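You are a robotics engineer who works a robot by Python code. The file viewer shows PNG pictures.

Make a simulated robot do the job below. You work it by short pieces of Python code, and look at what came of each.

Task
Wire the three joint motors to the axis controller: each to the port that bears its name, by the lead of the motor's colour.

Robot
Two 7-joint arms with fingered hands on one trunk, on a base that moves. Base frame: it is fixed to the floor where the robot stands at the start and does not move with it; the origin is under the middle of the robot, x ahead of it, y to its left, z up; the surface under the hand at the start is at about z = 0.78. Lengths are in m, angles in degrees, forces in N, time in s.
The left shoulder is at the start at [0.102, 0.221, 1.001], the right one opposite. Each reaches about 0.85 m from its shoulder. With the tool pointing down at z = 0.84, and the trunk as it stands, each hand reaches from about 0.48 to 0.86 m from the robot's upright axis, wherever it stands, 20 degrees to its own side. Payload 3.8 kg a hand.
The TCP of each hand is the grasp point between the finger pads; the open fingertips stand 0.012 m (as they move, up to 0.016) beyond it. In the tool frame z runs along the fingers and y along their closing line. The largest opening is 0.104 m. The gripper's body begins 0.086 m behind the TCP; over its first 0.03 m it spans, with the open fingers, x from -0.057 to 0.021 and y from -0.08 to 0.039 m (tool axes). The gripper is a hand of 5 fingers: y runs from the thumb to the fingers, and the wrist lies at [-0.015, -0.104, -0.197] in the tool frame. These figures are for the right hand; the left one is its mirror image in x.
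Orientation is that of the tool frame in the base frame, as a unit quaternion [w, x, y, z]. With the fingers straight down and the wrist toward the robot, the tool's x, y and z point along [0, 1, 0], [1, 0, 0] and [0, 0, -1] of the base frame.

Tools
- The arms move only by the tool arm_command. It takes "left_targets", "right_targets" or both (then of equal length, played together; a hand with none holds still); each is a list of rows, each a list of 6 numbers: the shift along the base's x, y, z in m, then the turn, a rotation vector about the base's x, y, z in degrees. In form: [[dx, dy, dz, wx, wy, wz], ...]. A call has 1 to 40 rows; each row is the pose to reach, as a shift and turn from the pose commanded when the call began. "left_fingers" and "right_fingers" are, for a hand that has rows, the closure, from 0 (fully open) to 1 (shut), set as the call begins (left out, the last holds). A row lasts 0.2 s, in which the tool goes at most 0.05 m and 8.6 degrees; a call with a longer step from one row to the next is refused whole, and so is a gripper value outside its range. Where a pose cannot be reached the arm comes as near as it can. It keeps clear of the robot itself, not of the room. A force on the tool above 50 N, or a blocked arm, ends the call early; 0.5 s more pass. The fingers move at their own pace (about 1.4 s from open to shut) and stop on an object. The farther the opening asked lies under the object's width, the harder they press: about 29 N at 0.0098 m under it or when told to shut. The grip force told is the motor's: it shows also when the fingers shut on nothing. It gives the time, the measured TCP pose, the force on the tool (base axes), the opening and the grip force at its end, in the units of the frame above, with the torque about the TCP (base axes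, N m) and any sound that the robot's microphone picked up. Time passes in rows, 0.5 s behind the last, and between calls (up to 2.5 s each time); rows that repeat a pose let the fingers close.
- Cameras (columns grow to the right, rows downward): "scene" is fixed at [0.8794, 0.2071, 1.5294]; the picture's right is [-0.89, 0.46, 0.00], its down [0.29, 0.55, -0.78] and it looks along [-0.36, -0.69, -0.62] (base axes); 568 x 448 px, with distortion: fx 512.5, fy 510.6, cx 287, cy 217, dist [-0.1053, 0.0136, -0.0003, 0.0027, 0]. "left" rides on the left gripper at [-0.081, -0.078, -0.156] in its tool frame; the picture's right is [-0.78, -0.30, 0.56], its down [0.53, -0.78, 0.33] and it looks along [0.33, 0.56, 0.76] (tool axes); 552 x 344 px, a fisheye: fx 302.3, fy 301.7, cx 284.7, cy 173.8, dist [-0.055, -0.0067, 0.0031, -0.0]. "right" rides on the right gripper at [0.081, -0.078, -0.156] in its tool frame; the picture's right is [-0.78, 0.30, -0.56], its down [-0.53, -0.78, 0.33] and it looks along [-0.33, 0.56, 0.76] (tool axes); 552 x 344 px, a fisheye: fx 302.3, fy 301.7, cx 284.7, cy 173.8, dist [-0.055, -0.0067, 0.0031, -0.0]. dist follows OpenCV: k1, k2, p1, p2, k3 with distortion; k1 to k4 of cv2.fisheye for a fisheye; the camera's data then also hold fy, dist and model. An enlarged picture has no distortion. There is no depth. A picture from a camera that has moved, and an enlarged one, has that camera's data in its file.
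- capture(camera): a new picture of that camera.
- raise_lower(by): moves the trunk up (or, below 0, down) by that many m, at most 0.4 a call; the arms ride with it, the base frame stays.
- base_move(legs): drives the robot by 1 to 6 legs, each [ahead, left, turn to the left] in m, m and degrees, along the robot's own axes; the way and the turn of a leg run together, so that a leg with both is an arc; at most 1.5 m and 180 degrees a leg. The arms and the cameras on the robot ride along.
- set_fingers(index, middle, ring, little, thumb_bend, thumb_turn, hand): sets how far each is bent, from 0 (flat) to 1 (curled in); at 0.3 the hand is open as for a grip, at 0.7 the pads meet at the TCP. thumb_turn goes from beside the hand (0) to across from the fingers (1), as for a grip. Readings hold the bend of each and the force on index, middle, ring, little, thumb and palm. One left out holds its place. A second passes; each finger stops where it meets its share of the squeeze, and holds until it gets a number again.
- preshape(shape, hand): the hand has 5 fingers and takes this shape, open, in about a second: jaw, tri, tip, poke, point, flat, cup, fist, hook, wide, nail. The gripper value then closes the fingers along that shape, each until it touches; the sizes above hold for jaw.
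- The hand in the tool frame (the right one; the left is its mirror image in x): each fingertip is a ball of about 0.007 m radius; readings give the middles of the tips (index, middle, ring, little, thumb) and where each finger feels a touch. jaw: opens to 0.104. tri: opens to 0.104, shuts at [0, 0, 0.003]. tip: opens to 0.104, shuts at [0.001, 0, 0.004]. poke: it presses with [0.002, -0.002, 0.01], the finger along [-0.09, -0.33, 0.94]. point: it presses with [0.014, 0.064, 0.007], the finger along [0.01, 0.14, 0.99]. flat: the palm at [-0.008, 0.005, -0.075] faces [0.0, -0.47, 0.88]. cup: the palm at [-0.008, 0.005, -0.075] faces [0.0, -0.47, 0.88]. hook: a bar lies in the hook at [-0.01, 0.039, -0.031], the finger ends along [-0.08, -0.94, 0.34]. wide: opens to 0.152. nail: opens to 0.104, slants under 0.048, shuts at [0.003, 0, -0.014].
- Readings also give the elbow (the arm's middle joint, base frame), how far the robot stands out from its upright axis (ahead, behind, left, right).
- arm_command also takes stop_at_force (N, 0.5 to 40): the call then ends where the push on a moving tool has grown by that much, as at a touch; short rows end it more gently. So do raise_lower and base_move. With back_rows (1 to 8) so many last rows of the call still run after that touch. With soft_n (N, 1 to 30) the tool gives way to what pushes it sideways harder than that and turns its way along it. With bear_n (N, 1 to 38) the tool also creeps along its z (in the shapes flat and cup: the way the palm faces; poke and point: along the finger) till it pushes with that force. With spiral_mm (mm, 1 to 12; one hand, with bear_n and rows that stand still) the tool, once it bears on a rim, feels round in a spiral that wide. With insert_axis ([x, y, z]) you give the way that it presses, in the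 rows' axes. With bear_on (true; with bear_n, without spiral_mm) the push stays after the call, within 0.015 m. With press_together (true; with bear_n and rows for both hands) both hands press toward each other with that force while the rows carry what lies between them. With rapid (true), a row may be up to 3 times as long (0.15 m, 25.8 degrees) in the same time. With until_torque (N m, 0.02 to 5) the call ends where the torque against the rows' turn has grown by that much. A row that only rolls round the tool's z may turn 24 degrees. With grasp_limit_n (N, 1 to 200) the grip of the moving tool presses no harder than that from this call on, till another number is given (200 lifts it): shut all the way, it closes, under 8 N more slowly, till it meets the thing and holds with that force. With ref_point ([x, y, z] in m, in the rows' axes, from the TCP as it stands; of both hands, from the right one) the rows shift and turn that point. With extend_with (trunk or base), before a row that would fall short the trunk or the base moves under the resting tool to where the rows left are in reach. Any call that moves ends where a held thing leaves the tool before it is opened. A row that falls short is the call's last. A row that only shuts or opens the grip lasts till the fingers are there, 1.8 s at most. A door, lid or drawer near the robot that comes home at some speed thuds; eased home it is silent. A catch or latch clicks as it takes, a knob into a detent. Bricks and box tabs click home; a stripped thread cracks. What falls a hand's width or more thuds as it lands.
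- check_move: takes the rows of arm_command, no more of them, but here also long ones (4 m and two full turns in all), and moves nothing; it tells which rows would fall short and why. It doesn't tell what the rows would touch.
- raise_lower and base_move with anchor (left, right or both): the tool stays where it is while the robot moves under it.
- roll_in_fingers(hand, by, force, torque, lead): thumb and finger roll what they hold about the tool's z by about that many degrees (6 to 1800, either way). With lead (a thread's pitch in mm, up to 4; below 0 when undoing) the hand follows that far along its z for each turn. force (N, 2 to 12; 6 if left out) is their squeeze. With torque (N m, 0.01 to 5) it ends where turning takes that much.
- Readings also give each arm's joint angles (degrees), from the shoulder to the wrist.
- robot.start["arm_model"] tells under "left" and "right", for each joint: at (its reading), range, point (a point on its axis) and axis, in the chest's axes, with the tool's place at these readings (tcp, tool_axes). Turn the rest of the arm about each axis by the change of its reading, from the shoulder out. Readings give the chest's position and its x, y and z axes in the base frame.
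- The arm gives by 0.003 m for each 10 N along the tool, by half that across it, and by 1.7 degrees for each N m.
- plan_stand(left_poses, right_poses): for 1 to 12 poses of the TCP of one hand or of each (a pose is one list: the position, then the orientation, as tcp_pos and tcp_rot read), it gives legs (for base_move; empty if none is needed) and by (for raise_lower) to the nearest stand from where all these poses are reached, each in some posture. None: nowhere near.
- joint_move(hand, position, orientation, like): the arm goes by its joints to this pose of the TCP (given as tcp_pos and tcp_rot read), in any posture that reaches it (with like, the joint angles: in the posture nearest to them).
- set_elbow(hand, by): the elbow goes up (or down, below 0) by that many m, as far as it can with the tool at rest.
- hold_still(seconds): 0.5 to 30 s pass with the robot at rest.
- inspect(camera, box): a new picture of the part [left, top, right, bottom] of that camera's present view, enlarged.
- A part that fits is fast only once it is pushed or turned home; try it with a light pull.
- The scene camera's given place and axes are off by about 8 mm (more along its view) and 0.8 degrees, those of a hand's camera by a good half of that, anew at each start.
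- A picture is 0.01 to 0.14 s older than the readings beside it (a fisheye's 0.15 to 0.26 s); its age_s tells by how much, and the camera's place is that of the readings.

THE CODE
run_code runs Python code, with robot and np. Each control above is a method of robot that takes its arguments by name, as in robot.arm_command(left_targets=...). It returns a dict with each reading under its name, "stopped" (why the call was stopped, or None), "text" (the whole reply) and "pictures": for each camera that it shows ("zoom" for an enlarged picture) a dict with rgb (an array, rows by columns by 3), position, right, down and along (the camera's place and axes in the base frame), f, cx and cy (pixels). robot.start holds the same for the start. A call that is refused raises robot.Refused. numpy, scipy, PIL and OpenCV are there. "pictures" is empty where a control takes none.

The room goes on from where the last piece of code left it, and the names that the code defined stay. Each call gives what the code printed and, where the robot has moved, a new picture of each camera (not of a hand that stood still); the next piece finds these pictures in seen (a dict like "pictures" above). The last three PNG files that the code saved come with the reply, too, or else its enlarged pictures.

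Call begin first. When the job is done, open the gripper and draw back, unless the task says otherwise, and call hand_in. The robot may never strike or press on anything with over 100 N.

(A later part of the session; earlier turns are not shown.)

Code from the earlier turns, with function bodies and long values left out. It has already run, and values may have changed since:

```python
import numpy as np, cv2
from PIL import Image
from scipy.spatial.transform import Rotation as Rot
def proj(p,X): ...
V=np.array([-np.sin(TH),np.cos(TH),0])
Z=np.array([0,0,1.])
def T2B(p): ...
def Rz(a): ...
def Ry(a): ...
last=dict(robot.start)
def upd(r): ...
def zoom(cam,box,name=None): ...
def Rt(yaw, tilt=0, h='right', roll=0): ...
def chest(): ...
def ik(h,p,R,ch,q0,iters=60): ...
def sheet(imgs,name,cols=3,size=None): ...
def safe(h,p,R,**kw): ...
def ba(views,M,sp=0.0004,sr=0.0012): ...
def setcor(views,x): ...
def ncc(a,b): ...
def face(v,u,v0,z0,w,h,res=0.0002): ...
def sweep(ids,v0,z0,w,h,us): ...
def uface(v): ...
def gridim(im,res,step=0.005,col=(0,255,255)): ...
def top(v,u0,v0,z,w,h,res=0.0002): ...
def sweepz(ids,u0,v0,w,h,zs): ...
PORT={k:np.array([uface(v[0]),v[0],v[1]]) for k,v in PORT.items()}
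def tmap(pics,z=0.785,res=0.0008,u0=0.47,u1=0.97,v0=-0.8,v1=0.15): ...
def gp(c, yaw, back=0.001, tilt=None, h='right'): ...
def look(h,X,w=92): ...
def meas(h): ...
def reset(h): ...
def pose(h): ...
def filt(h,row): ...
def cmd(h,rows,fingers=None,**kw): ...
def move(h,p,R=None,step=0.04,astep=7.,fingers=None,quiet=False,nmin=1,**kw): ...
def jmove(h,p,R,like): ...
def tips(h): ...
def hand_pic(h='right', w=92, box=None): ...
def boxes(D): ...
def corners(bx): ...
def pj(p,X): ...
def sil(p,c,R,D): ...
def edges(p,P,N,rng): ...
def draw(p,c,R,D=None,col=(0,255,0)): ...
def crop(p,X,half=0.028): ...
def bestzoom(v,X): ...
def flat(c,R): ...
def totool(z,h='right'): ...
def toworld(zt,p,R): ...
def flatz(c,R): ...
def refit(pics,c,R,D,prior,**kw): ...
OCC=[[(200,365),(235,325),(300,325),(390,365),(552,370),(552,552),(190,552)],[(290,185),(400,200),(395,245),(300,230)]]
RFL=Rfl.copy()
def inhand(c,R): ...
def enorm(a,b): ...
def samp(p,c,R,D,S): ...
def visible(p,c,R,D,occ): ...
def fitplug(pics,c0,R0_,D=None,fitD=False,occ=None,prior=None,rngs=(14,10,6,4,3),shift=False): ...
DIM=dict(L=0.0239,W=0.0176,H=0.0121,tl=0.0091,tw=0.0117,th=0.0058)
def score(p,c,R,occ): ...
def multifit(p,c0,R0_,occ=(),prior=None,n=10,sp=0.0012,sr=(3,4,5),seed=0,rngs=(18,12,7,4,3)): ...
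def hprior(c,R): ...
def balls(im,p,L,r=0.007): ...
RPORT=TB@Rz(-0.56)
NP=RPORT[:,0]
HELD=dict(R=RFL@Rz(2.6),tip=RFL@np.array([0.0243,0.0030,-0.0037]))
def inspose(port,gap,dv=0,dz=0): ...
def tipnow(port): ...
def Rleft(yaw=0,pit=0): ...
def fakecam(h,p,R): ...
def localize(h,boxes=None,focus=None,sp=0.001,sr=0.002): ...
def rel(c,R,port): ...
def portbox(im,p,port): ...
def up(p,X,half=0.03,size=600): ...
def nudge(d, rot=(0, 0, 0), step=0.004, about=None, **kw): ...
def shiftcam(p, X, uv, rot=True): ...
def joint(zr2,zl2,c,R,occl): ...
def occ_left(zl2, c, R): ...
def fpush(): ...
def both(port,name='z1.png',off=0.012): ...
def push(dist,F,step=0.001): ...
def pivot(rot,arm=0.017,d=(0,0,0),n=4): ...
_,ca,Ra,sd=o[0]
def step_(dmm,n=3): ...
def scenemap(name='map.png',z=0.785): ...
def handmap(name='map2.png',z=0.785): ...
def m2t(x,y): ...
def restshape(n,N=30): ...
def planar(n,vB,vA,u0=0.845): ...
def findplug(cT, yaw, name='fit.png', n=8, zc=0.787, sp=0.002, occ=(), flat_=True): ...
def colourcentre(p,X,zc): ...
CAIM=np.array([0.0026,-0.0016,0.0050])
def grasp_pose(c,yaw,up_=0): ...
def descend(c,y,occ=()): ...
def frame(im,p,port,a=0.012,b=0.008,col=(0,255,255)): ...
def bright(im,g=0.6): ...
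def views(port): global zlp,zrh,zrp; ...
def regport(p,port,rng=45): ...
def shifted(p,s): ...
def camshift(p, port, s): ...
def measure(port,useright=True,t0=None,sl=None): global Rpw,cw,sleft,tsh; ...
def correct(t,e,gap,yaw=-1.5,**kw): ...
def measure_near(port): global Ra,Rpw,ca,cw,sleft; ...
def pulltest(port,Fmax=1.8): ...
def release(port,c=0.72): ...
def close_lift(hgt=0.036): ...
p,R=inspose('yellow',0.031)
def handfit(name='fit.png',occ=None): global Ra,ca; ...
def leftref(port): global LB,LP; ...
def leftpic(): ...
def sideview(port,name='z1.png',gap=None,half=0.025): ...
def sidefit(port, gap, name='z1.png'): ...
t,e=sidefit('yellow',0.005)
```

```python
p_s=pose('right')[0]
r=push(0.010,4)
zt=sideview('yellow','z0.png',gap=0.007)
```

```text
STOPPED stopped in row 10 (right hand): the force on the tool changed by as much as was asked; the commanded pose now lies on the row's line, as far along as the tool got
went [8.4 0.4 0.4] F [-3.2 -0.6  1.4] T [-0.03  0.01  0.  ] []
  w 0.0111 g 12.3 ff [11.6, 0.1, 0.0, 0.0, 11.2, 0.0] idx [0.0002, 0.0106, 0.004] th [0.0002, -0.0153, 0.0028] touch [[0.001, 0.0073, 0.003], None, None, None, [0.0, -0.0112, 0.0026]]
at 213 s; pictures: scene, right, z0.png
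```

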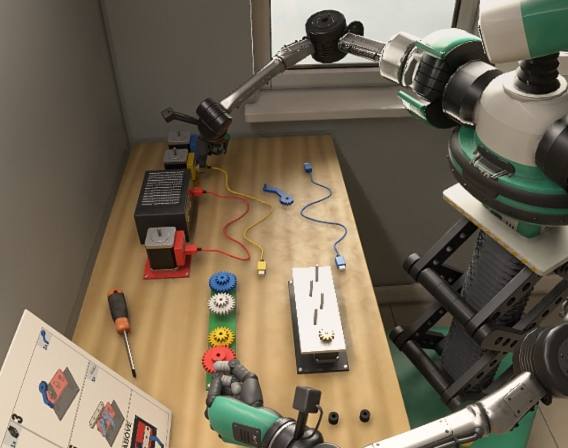

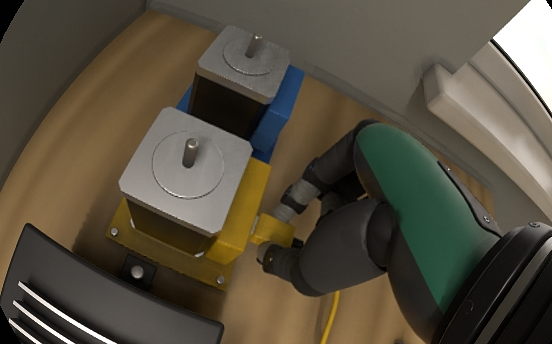

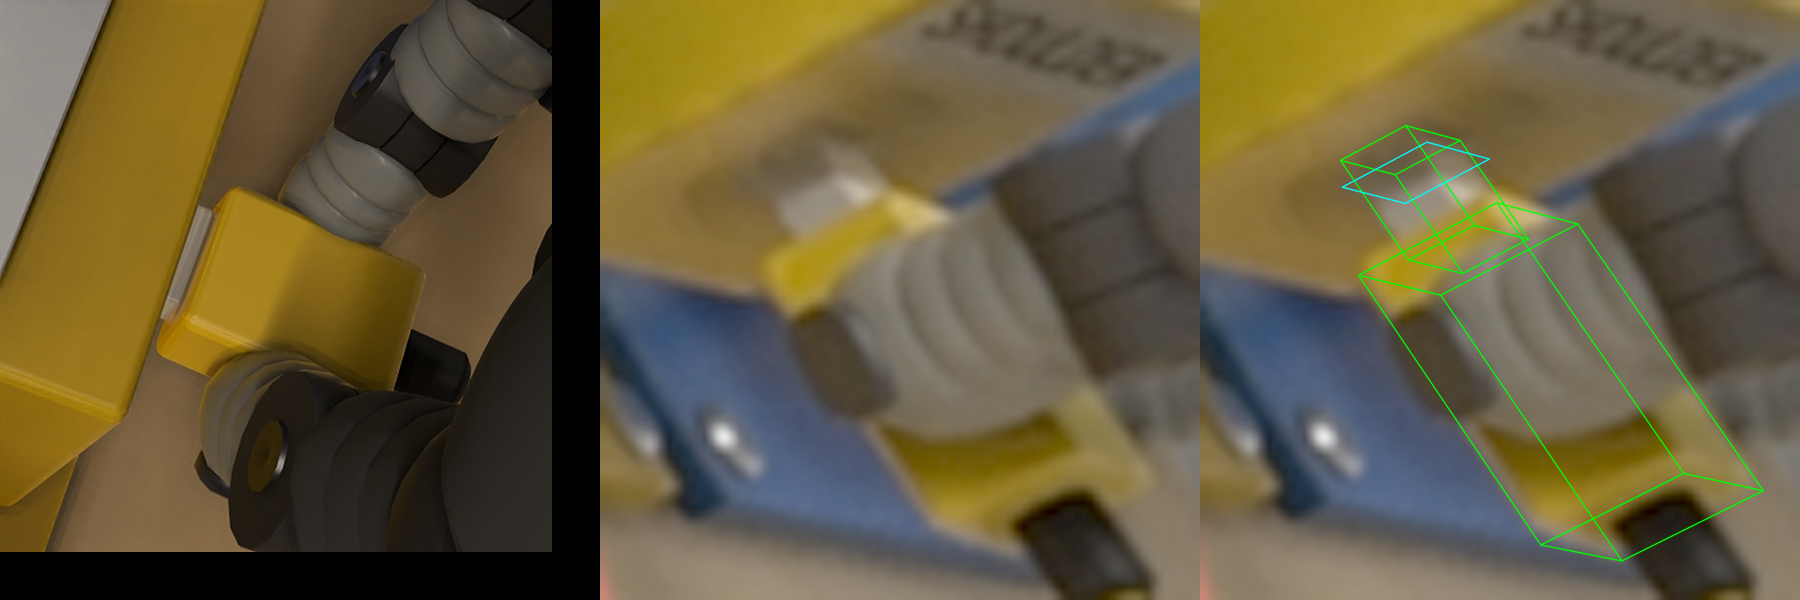

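```python
cmd('right',[[0]*6]*2,fingers=1.0,grasp_limit_n=17)
r=push(0.012,9)
zt=sideview('yellow','z0.png',gap=0.0)
r=push(0.010,8,step=0.0008)
zt=sideview('yellow','z1.png',gap=0.0)
```

```text
STOPPED stopped in row 11 (right hand): the force on the tool changed by as much as was asked; the commanded pose now lies on the row's line, as far along as the tool got
went [12.3 -0.9 -0.9] F [-4.   0.7  0.5] T [ 0.02 -0.02  0.  ] []
  w 0.0105 g 17.2 ff [16.1, 0.0, 0.1, 0.1, 16.6, 0.0] idx [0.0002, 0.0106, 0.004] th [0.0021, -0.0162, 0.0026] touch [[0.0006, 0.0066, 0.0039], None, None, None, [0.0021, -0.0109, 0.0024]]
STOPPED stopped in row 12 (right hand): the force on the tool changed by as much as was asked; the commanded pose now lies on the row's line, as far along as the tool got
went [15.5  0.2 -1.2] F [-6.  -0.5  0.2] T [-0.01  0.02  0.03] []
  w 0.01 g 17.0 ff [17.6, 0.0, 0.0, 0.1, 16.3, 0.0] idx [0.0002, 0.0106, 0.004] th [-0.0003, -0.0158, 0.003] touch [[0.0005, 0.007, 0.004], None, None, None, [0.0001, -0.0106, 0.0026]]
at 220 s; pictures: scene, right, z0.png, z1.png
```

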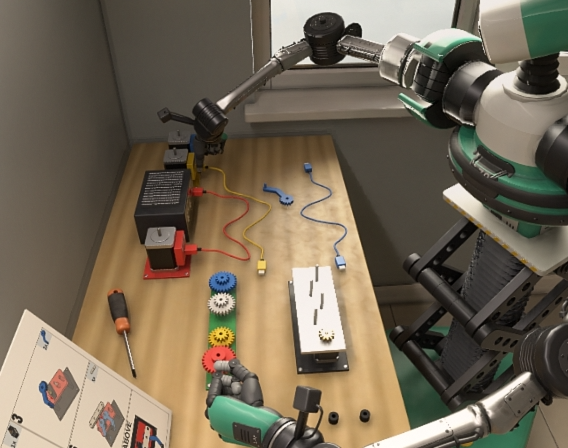

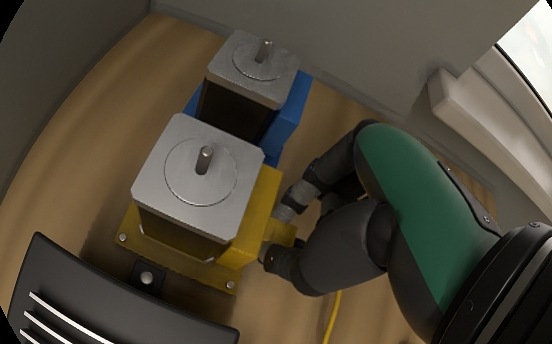

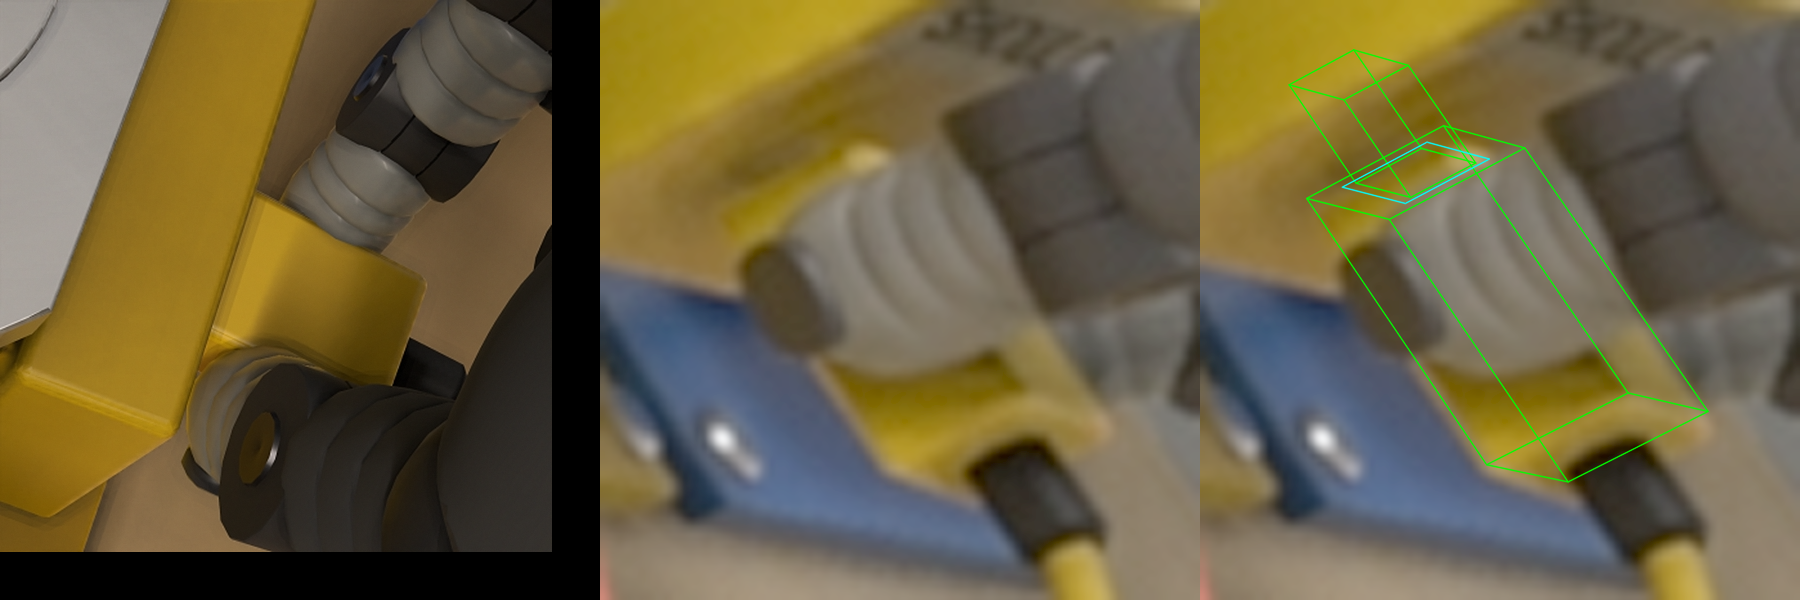

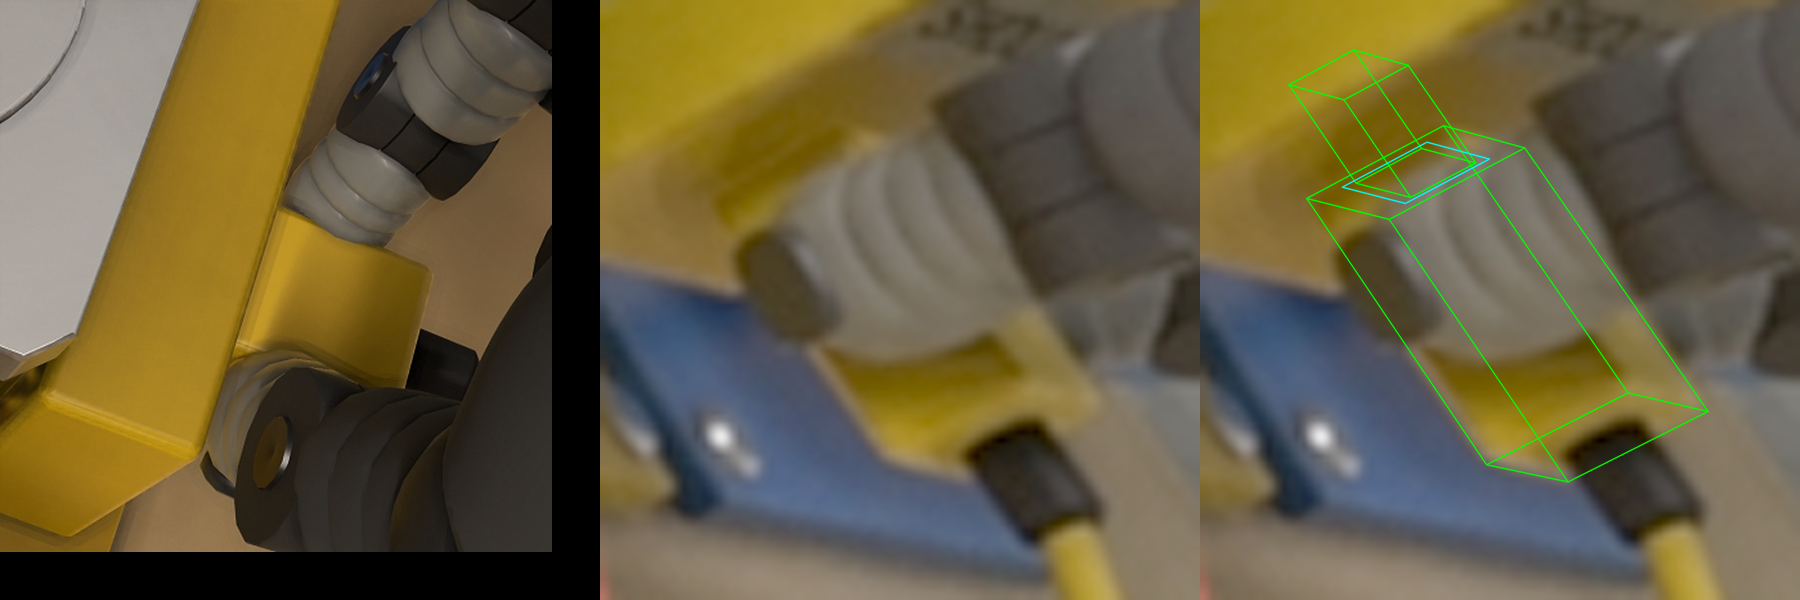

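```python
r=push(0.008,8,step=0.0005)
zt=sideview('yellow','z2.png',gap=0.0)
pulltest('yellow',1.3);release('yellow')
```

```text
STOPPED stopped in row 10 (right hand): the force on the tool changed by as much as was asked; the commanded pose now lies on the row's line, as far along as the tool got
went [15.4  0.5 -1.6] F [-7.1 -0.7  0. ] T [-0.02  0.01  0.06] []
  w 0.01 g 17.0 ff [17.3, 0.1, 0.0, 0.1, 15.8, 0.1] idx [0.0002, 0.0106, 0.004] th [0.0002, -0.0153, 0.0033] touch [[-0.0001, 0.008, 0.0035], None, None, None, [0.0005, -0.0107, 0.0037]]
went [15.2  0.4 -1.6] F [-5.9 -0.7 -0.7]
went [15.   0.5 -1.6] F [-4.9 -1.6 -0.8]
went [15.3 -0.7 -0.8] F [-2.9 -0.8 -1.8]
went [15.2 -0.7 -1.1] F [-1.8  0.1 -0.9]
went [13.9  0.3 -1.3] F [ 0.1 -2.2 -1.7]
went [13.9  0.3 -1.3] F [ 1.7 -1.4 -1.2]
went [14.3  0.1 -1.2] F [-2.1  0.3 -1.2]
  w 0.0286 g 0.0 ff [0.1, 0.0, 0.1, 0.0, 0.0, 0.1] idx [0.0003, 0.0215, 0.0038] th [0.0004, -0.0233, 0.0027] touch [[0.0008, 0.007, 0.0034], None, None, None, [0.0012, -0.0109, 0.0028]]
[ 0.4  0.1 -0.6]
right T [ 0.8608 -0.5732  0.848 ] x [ 0.975  -0.07    0.2109] z [ 0.2118  0.0054 -0.9773] F [ 0.1  0.5 -0.8] w 0.0285 g 0.1 elb [ 0.5402 -0.6386  1.1259] J [114.2, 76.1, -119.0, 91.0, -120.5, 92.0, -40.9]
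right T [ 0.8209 -0.5727  0.908 ] x [ 0.9749 -0.0703  0.2113] z [ 0.2122  0.0055 -0.9772] F [-0.7 -0.1 -0.3] w 0.0285 g 0.0 elb [ 0.5065 -0.6644  1.1235] J [120.2, 84.9, -113.8, 103.4, -122.5, 103.7, -43.4]
at 234 s; pictures: scene, right, z2.png, z0.png, z1.png
```

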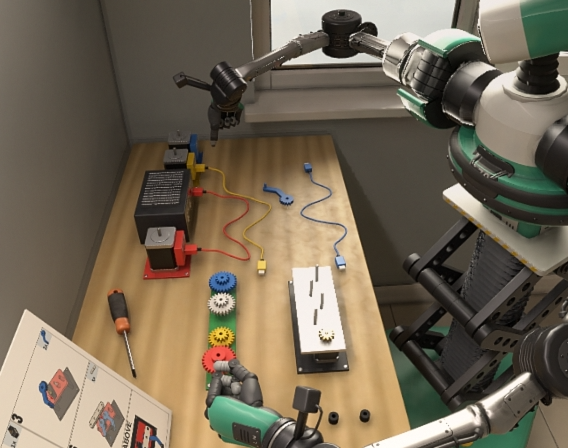

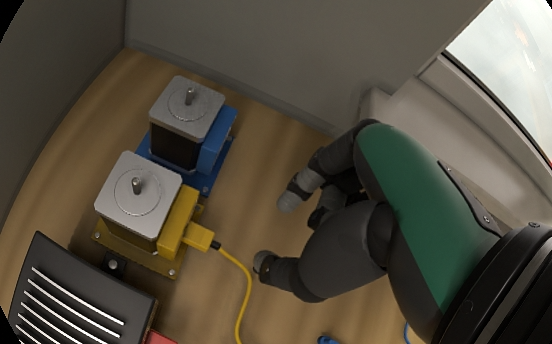

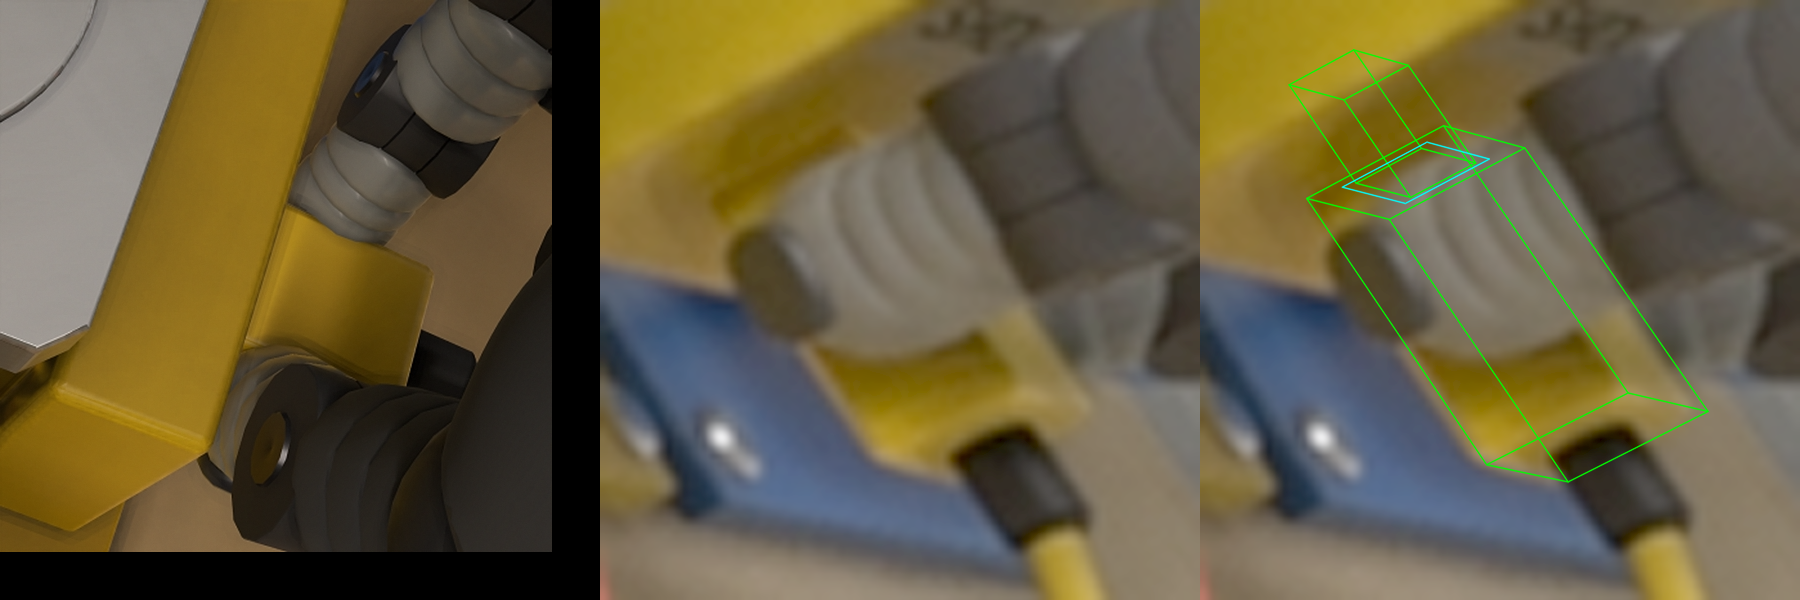

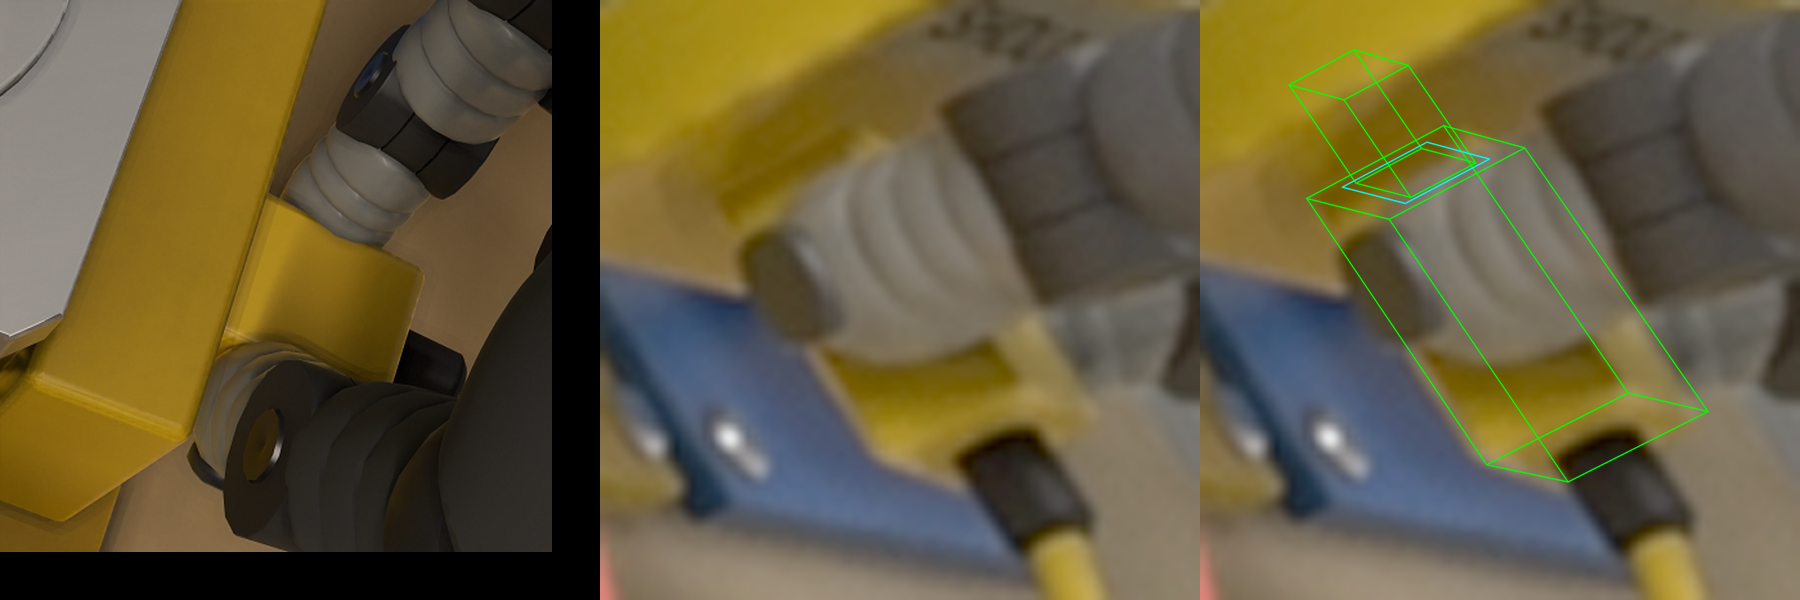

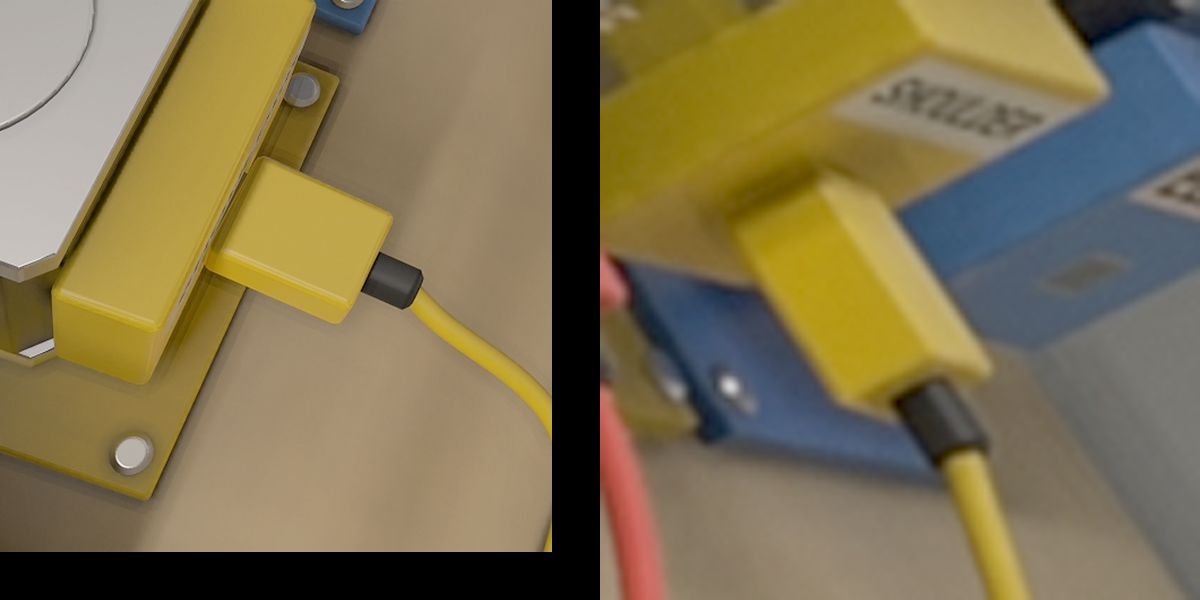

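```python
safe('right',T2B([0.78,-0.40,0.93]),Rt(-70,15))
cmd('right',[[0]*6],fingers=0.68)
p,R=grasp_pose(T2B([0.722,-0.232,0.787]),0,0.12);print(ik('right',p,R,chest(),last['right_joint angles']))
ok=safe('right',p,R)
p,R=grasp_pose(T2B([0.722,-0.232,0.787]),0,0.05)
if ok and safe('right',p,R,step=0.015,stop_at_force=6):
    upd(robot.hold_still(seconds=0.5))
    c,y=findplug([0.722,-0.232,0.787],0)
    vm=handmap()
```

```text
right T [ 0.7804 -0.4001  0.9309] x [0.905  0.3346 0.2628] z [ 0.2485  0.0856 -0.9648] F [-0.6  0.2 -0.3] w 0.0285 g 0.0 elb [ 0.5503 -0.6254  1.1465] J [120.2, 72.7, -112.3, 122.4, -120.8, 105.6, -36.7]
(array([ 119.1753,   71.7669, -114.2627,  133.3099, -128.1716,   67.4747,  -80.8063]), np.float64(5.138368317682001e-05), array([ 0.5529, -0.6204,  1.1453]))
right T [ 0.7236 -0.2371  0.9095] x [0.0017 0.9666 0.2561] z [-0.002   0.2561 -0.9666] F [-0.7  0.1 -0.2] w 0.0319 g 0.0 elb [ 0.5515 -0.6212  1.142 ] J [117.9, 71.9, -113.3, 133.3, -128.5, 67.8, -80.8]
right T [ 0.7241 -0.2352  0.8417] x [0.0026 0.966  0.2586] z [-0.0013  0.2586 -0.966 ] F [0.2 0.3 0.1] w 0.0319 g 0.0 elb [ 0.5673 -0.6072  1.1299] J [111.2, 68.5, -119.7, 130.6, -140.9, 62.3, -72.6]
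scores [1.86, 1.86, 1.86, 1.86, 1.06, 1.02, 1.02, 1.01]
plug [ 0.7228 -0.2347  0.7874] yaw -4.3 pitch,roll [-1.5  0.1]
at 242 s; pictures: scene, right, fit.png, map2.png
```

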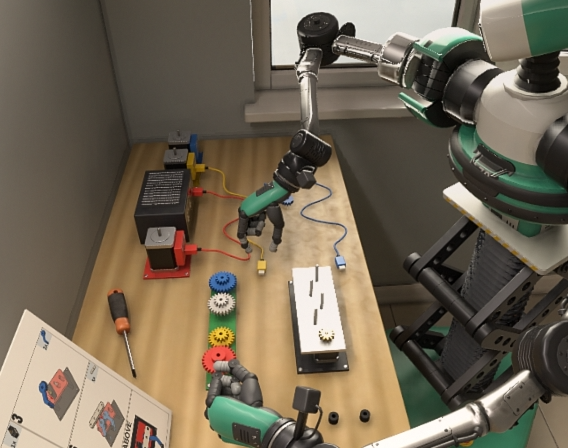

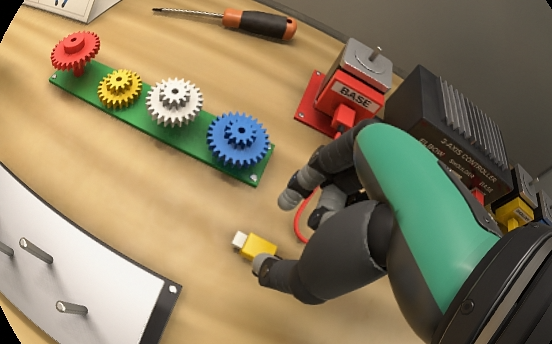

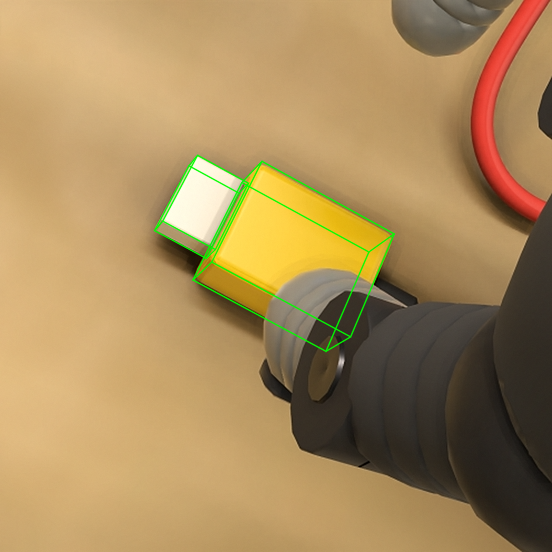

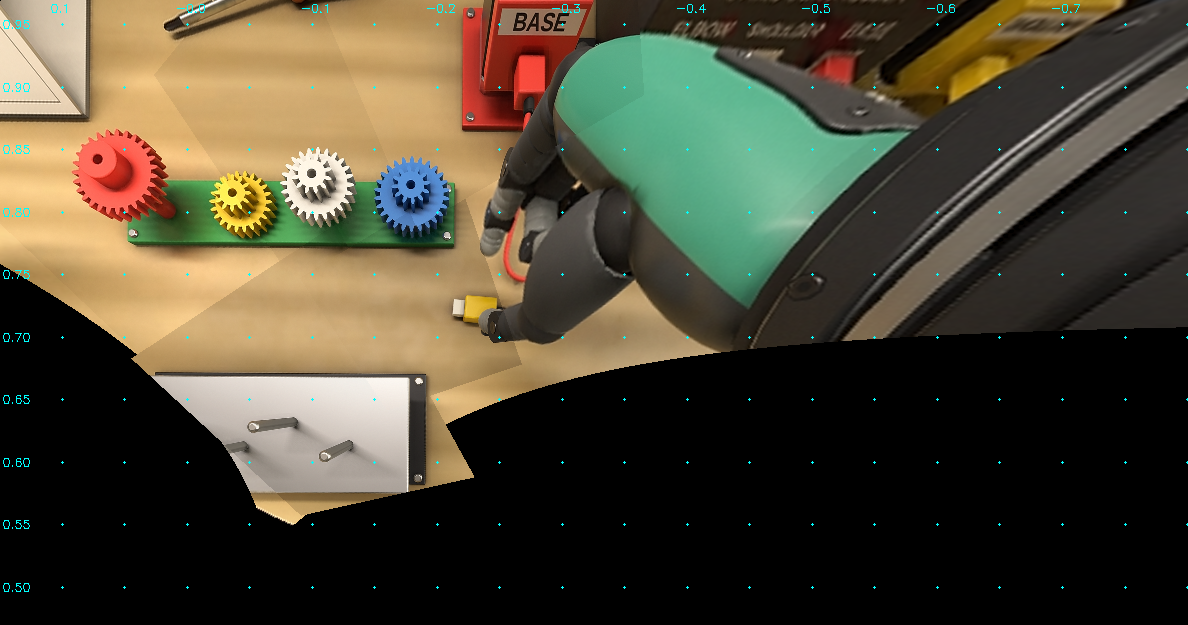

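```python
cb,Rb=descend(c,y)
if np.linalg.norm(cb-CAIM)<0.003: close_lift(0.04)
```

```text
right T [ 0.7237 -0.2386  0.8071] x [0.072  0.9634 0.2581] z [ 0.0196  0.2573 -0.9661] F [-0.1  0.6 -0.7] w 0.0319 g 0.1 elb [ 0.5749 -0.5969  1.1192] J [105.9, 66.0, -120.7, 128.9, -147.6, 63.6, -64.5]
scores [2.32, 2.32, 2.32, 2.32, 2.32]
centre [ 1.6153 -3.2001  9.1052] yaw,pitch(+ nose down),roll [-0.2 -1.2  0.6] tip in plug axes [24.9508  3.1185 -7.9366]
shift [-1.6084  0.5175  0.    ] -0.2487879975230367
STOPPED stopped in row 6 (right hand): the force on the tool changed by as much as was asked; the commanded pose now lies on the row's line, as far along as the tool got
right T [ 0.7218 -0.2383  0.7922] x [0.0776 0.9628 0.2588] z [ 0.0217  0.2579 -0.9659] F [-0.3 -0.5  0.1] w 0.035 g 0.0 elb [ 0.5813 -0.5924  1.1159] J [103.7, 64.7, -121.1, 127.6, -150.0, 63.2, -62.4]
  w 0.035 g 0.0 ff [0.2, 0.0, 0.0, 0.0, 0.0, 0.0] idx [-0.0002, 0.0235, 0.0036] th [-0.0002, -0.0235, 0.0028] touch [[0.0008, 0.007, 0.0034], None, None, None, [0.0012, -0.0109, 0.0028]]
scores [2.31, 2.31, 2.31, 2.31]
centre [ 2.4989 -0.8393  5.8811] yaw,pitch(+ nose down),roll [ 0.2 -1.1  0.4] tip in plug axes [24.9732  0.9212 -4.6306]
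  w 0.0125 g 12.1 ff [10.9, 0.1, 0.1, 0.0, 10.7, 0.0] idx [0.0005, 0.0118, 0.0041] th [0.0007, -0.015, 0.0031] touch [[0.0013, 0.0083, 0.0029], None, None, None, [0.0002, -0.0102, 0.003]]
right T [ 0.7222 -0.2373  0.8333] x [0.0775 0.9627 0.2593] z [ 0.0221  0.2584 -0.9658] F [-0.1  0.5 -0.3] w 0.0123 g 12.6 elb [ 0.5686 -0.6036  1.1264] J [108.0, 67.7, -118.1, 130.9, -143.4, 66.0, -67.4]
  w 0.0123 g 12.6 ff [11.1, 0.1, 0.1, 0.0, 11.1, 0.1] idx [0.0015, 0.0132, 0.004] th [0.0013, -0.0148, 0.003] touch [[0.0012, 0.0081, 0.0029], None, None, None, [0.0006, -0.0104, 0.0031]]
scores [2.19, 2.19, 2.19, 2.19, 2.19, 2.19]
centre [ 2.5488 -2.6487  5.2587] yaw,pitch(+ nose down),roll [ 3.1 -1.2  0.3] tip in plug axes [24.8346  3.7715 -3.9984]
at 252 s; pictures: scene, right, fit.png, h.png
```

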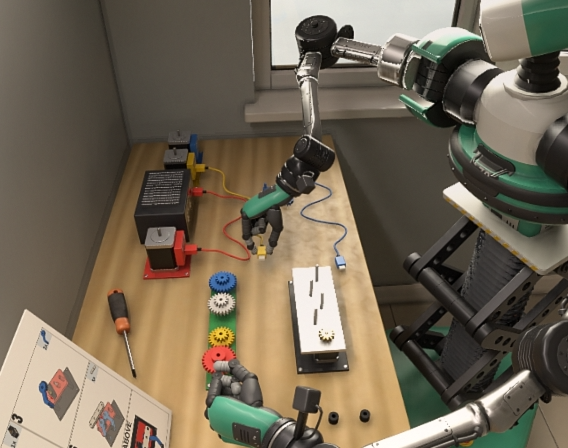

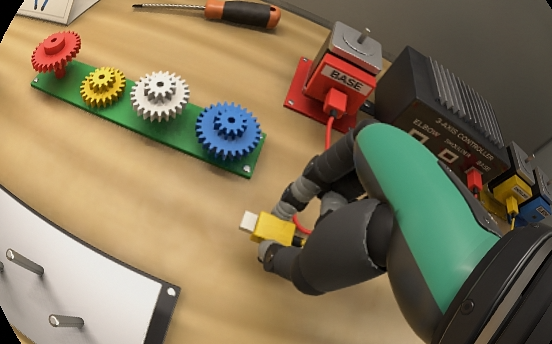

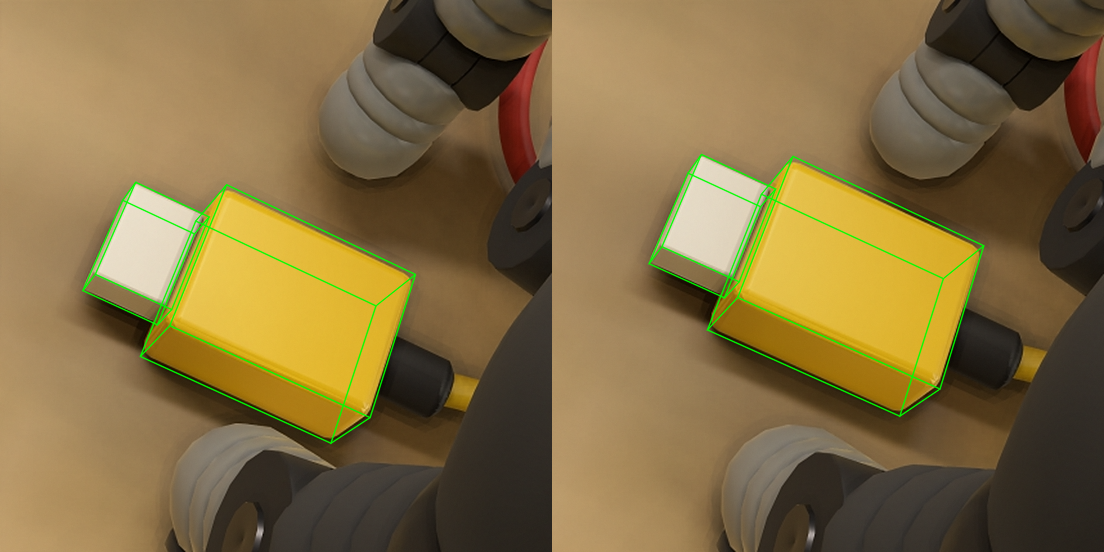

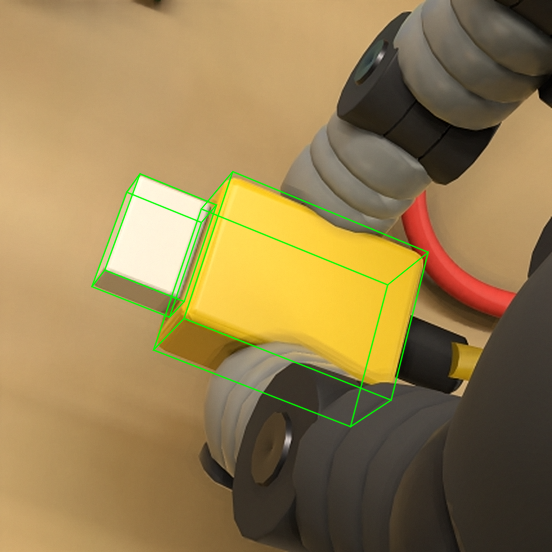

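```python
safe('right',T2B([0.74,-0.26,0.92]),Rt(-10,15),step=0.012)
safe('right',T2B([0.81,-0.31,0.93]),Rt(-70,15),step=0.012,astep=4)
ps=scenemap();a=zoom('left',[340,200,500,344],'z1.png')
```

```text
right T [ 0.7397 -0.2606  0.919 ] x [0.167  0.9514 0.2589] z [ 0.0472  0.2545 -0.9659] F [0.1 1.  0.6] w 0.0119 g 11.3 elb [ 0.5485 -0.6249  1.1406] J [116.3, 73.3, -109.8, 132.8, -128.8, 74.4, -75.2]
right T [ 0.81   -0.3096  0.9312] x [0.908  0.33   0.2581] z [ 0.2427  0.0876 -0.9661] F [ 0.3  0.1 -1.1] w 0.0119 g 11.7 elb [ 0.6045 -0.5424  1.1637] J [115.3, 53.2, -108.3, 107.9, -114.8, 105.4, -31.1]
at 258 s; pictures: scene, right, map.png, z1.png
```

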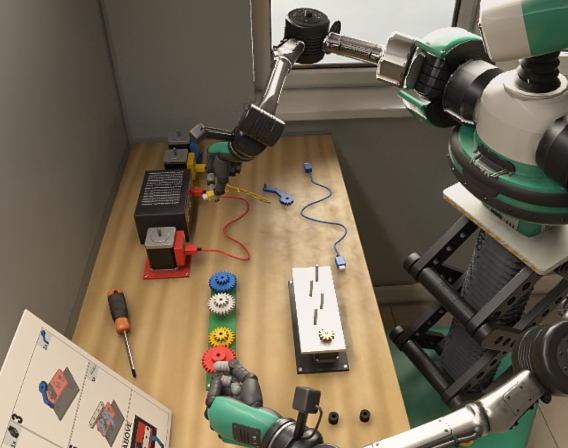

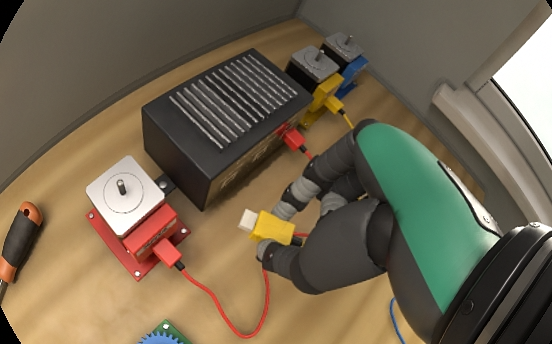

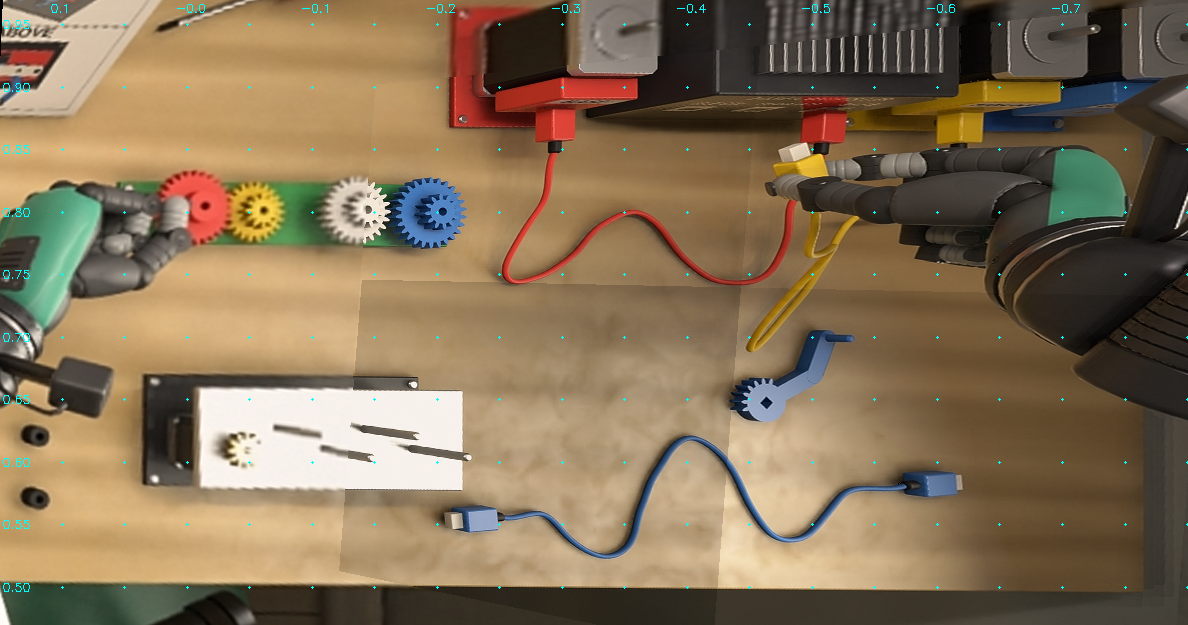

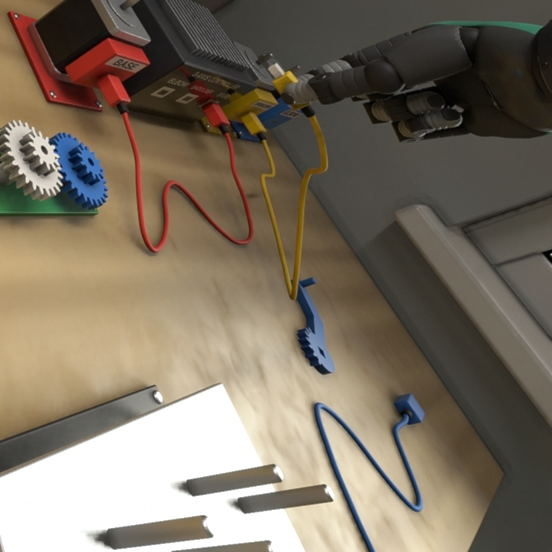

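```python
p,R=inspose('SHOULDER',0.02)
safe('right',p+V*0.075+Z*0.07,R,step=0.012,astep=4)
safe('right',p+V*0.075+Z*0.012,R,step=0.008,stop_at_force=4)
scenemap('m1.png')
safe('right',p+V*0.035+Z*0.008,R,step=0.006,stop_at_force=4)
ps=scenemap();a=zoom('left',[340,200,500,344],'z1.png')
```

```text
right T [ 0.8347 -0.3435  0.8953] x [ 0.9693 -0.0612  0.2382] z [ 0.2377 -0.0152 -0.9712] F [-0.2 -0.1 -0.2] w 0.0119 g 12.0 elb [ 0.6176 -0.5144  1.1523] J [111.3, 47.4, -111.1, 91.5, -107.0, 107.9, -17.8]
right T [ 0.8345 -0.3436  0.837 ] x [ 0.9693 -0.0617  0.2382] z [ 0.2373 -0.0216 -0.9712] F [-0.7 -1.2  0.3] w 0.0119 g 11.8 elb [ 0.6221 -0.5049  1.1302] J [106.6, 45.3, -114.5, 89.3, -108.7, 102.1, -14.8]
right T [ 0.8342 -0.3832  0.8335] x [ 0.9694 -0.0611  0.2379] z [ 0.2371 -0.0204 -0.9713] F [-0.1  0.5 -0.1] w 0.0132 g 12.2 elb [ 0.6111 -0.5335  1.132 ] J [107.4, 51.7, -115.8, 93.0, -111.3, 100.8, -16.9]
at 265 s; pictures: scene, right, m1.png, map.png, z1.png
```

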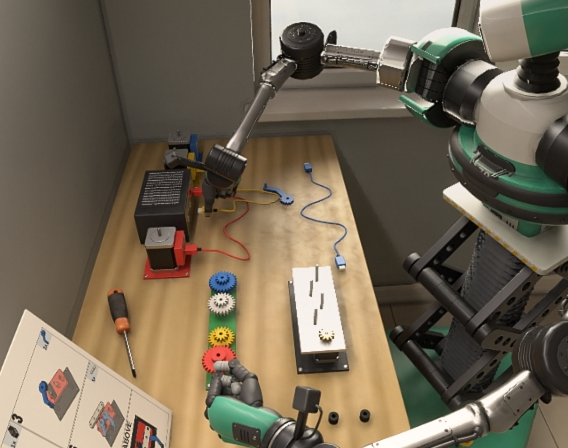

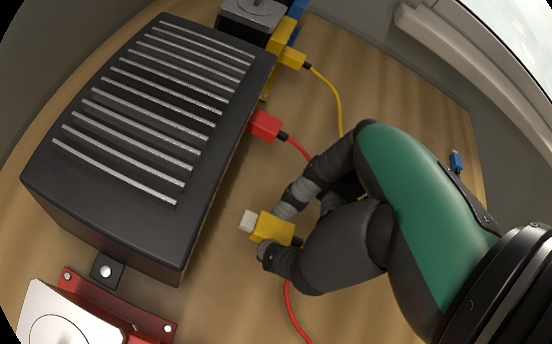

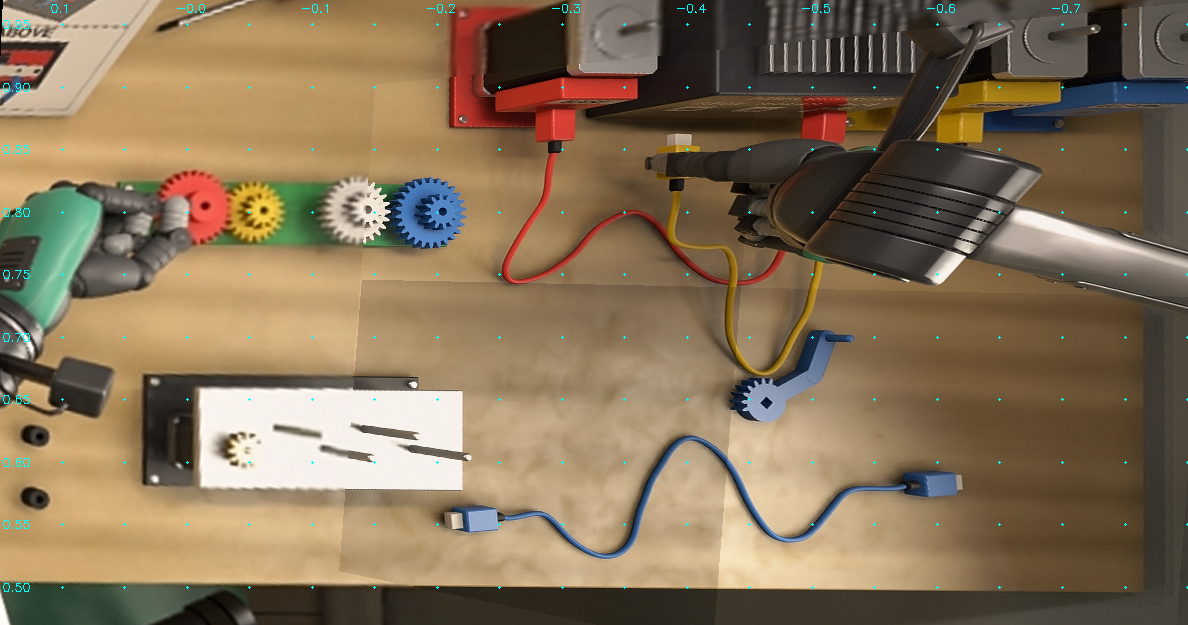

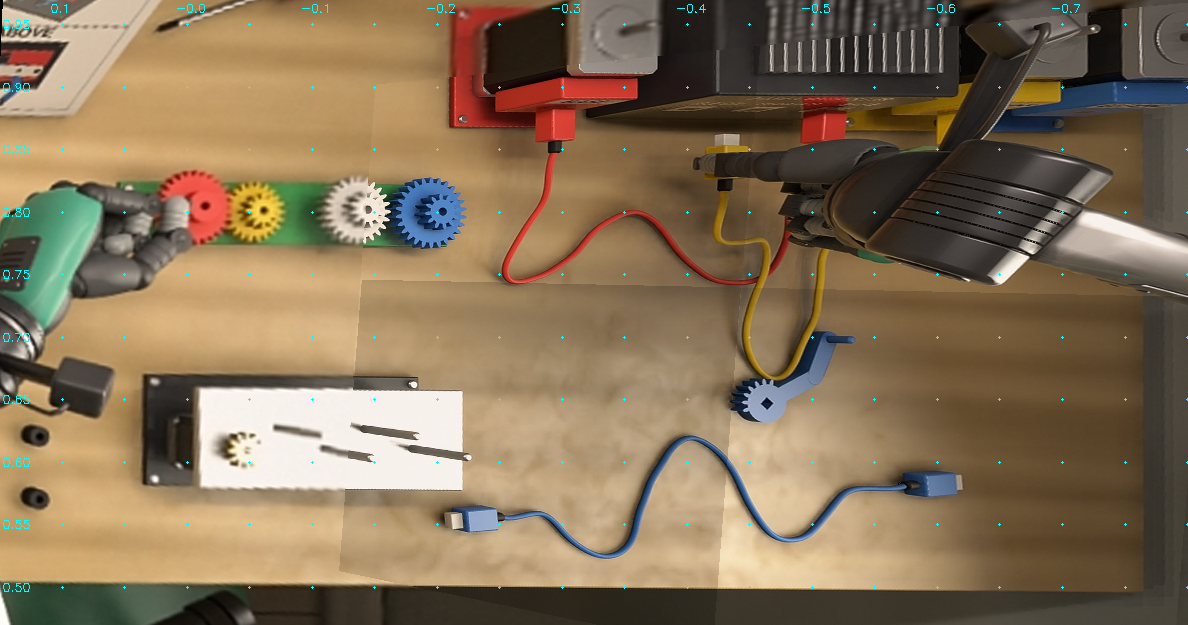

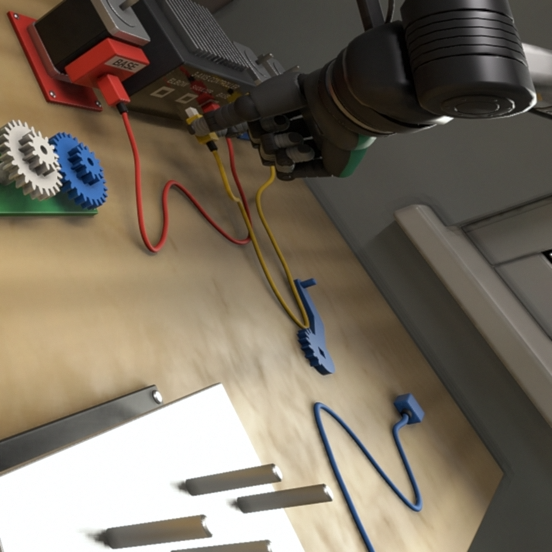

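```python
handfit('h.png')
p,R=inspose('SHOULDER',0.016,dv=-0.0004)
dR=RPORT@Ry(-9)@RPORT.T
safe('right',p+Z*0.002,dR@R,step=0.005,astep=2,stop_at_force=4)
upd(robot.hold_still(seconds=0.6));tips('right')
t,e=measure('SHOULDER');ps=scenemap()
```

```text
scores [2.1, 2.1, 2.1, 2.1, 2.1, 2.09]
centre [ 2.3474 -2.2075  5.9702] yaw,pitch(+ nose down),roll [ 0.5  0.4 -0.1] tip in plug axes [24.8548  2.3845 -5.3218]
right T [ 0.8384 -0.419   0.8287] x [ 0.9111 -0.0212  0.4116] z [ 0.4117  0.0008 -0.9113] F [0.1 0.5 0.8] w 0.0132 g 12.5 elb [ 0.59   -0.5765  1.1291] J [108.2, 61.0, -119.0, 103.4, -124.0, 95.8, -10.9]
  w 0.0132 g 12.1 ff [10.8, 0.1, 0.0, 0.0, 11.0, 0.1] idx [0.0015, 0.0132, 0.004] th [0.0013, -0.0148, 0.003] touch [[0.0, 0.008, 0.0044], None, None, None, [0.001, -0.0101, 0.0037]]
scores [2.16, 2.16, 2.16, 2.16, 2.16, 2.16]
centre [ 2.289  -2.1833  6.0371] yaw,pitch(+ nose down),roll [0.8 0.4 0. ] tip in plug axes [24.8143  2.4804 -5.3787]
reg SHOULDER [-6.4 -6.6] 0.84
reg SHOULDER [-12.7  -4.9] 0.89
right cam shift [-1.   0.4 -0.3]
tip from port mm [-16.51  -0.44   6.13] yaw,pitch(+down),roll [ 0.3 -9.1  0.3]
score 4.181856336212948
tip from port mm [-16.56  -0.12   6.93] yaw,pitch(+down),roll [  1.  -11.    0.4]
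at 268 s; pictures: scene, right, h.png, z1.png, map.png
```

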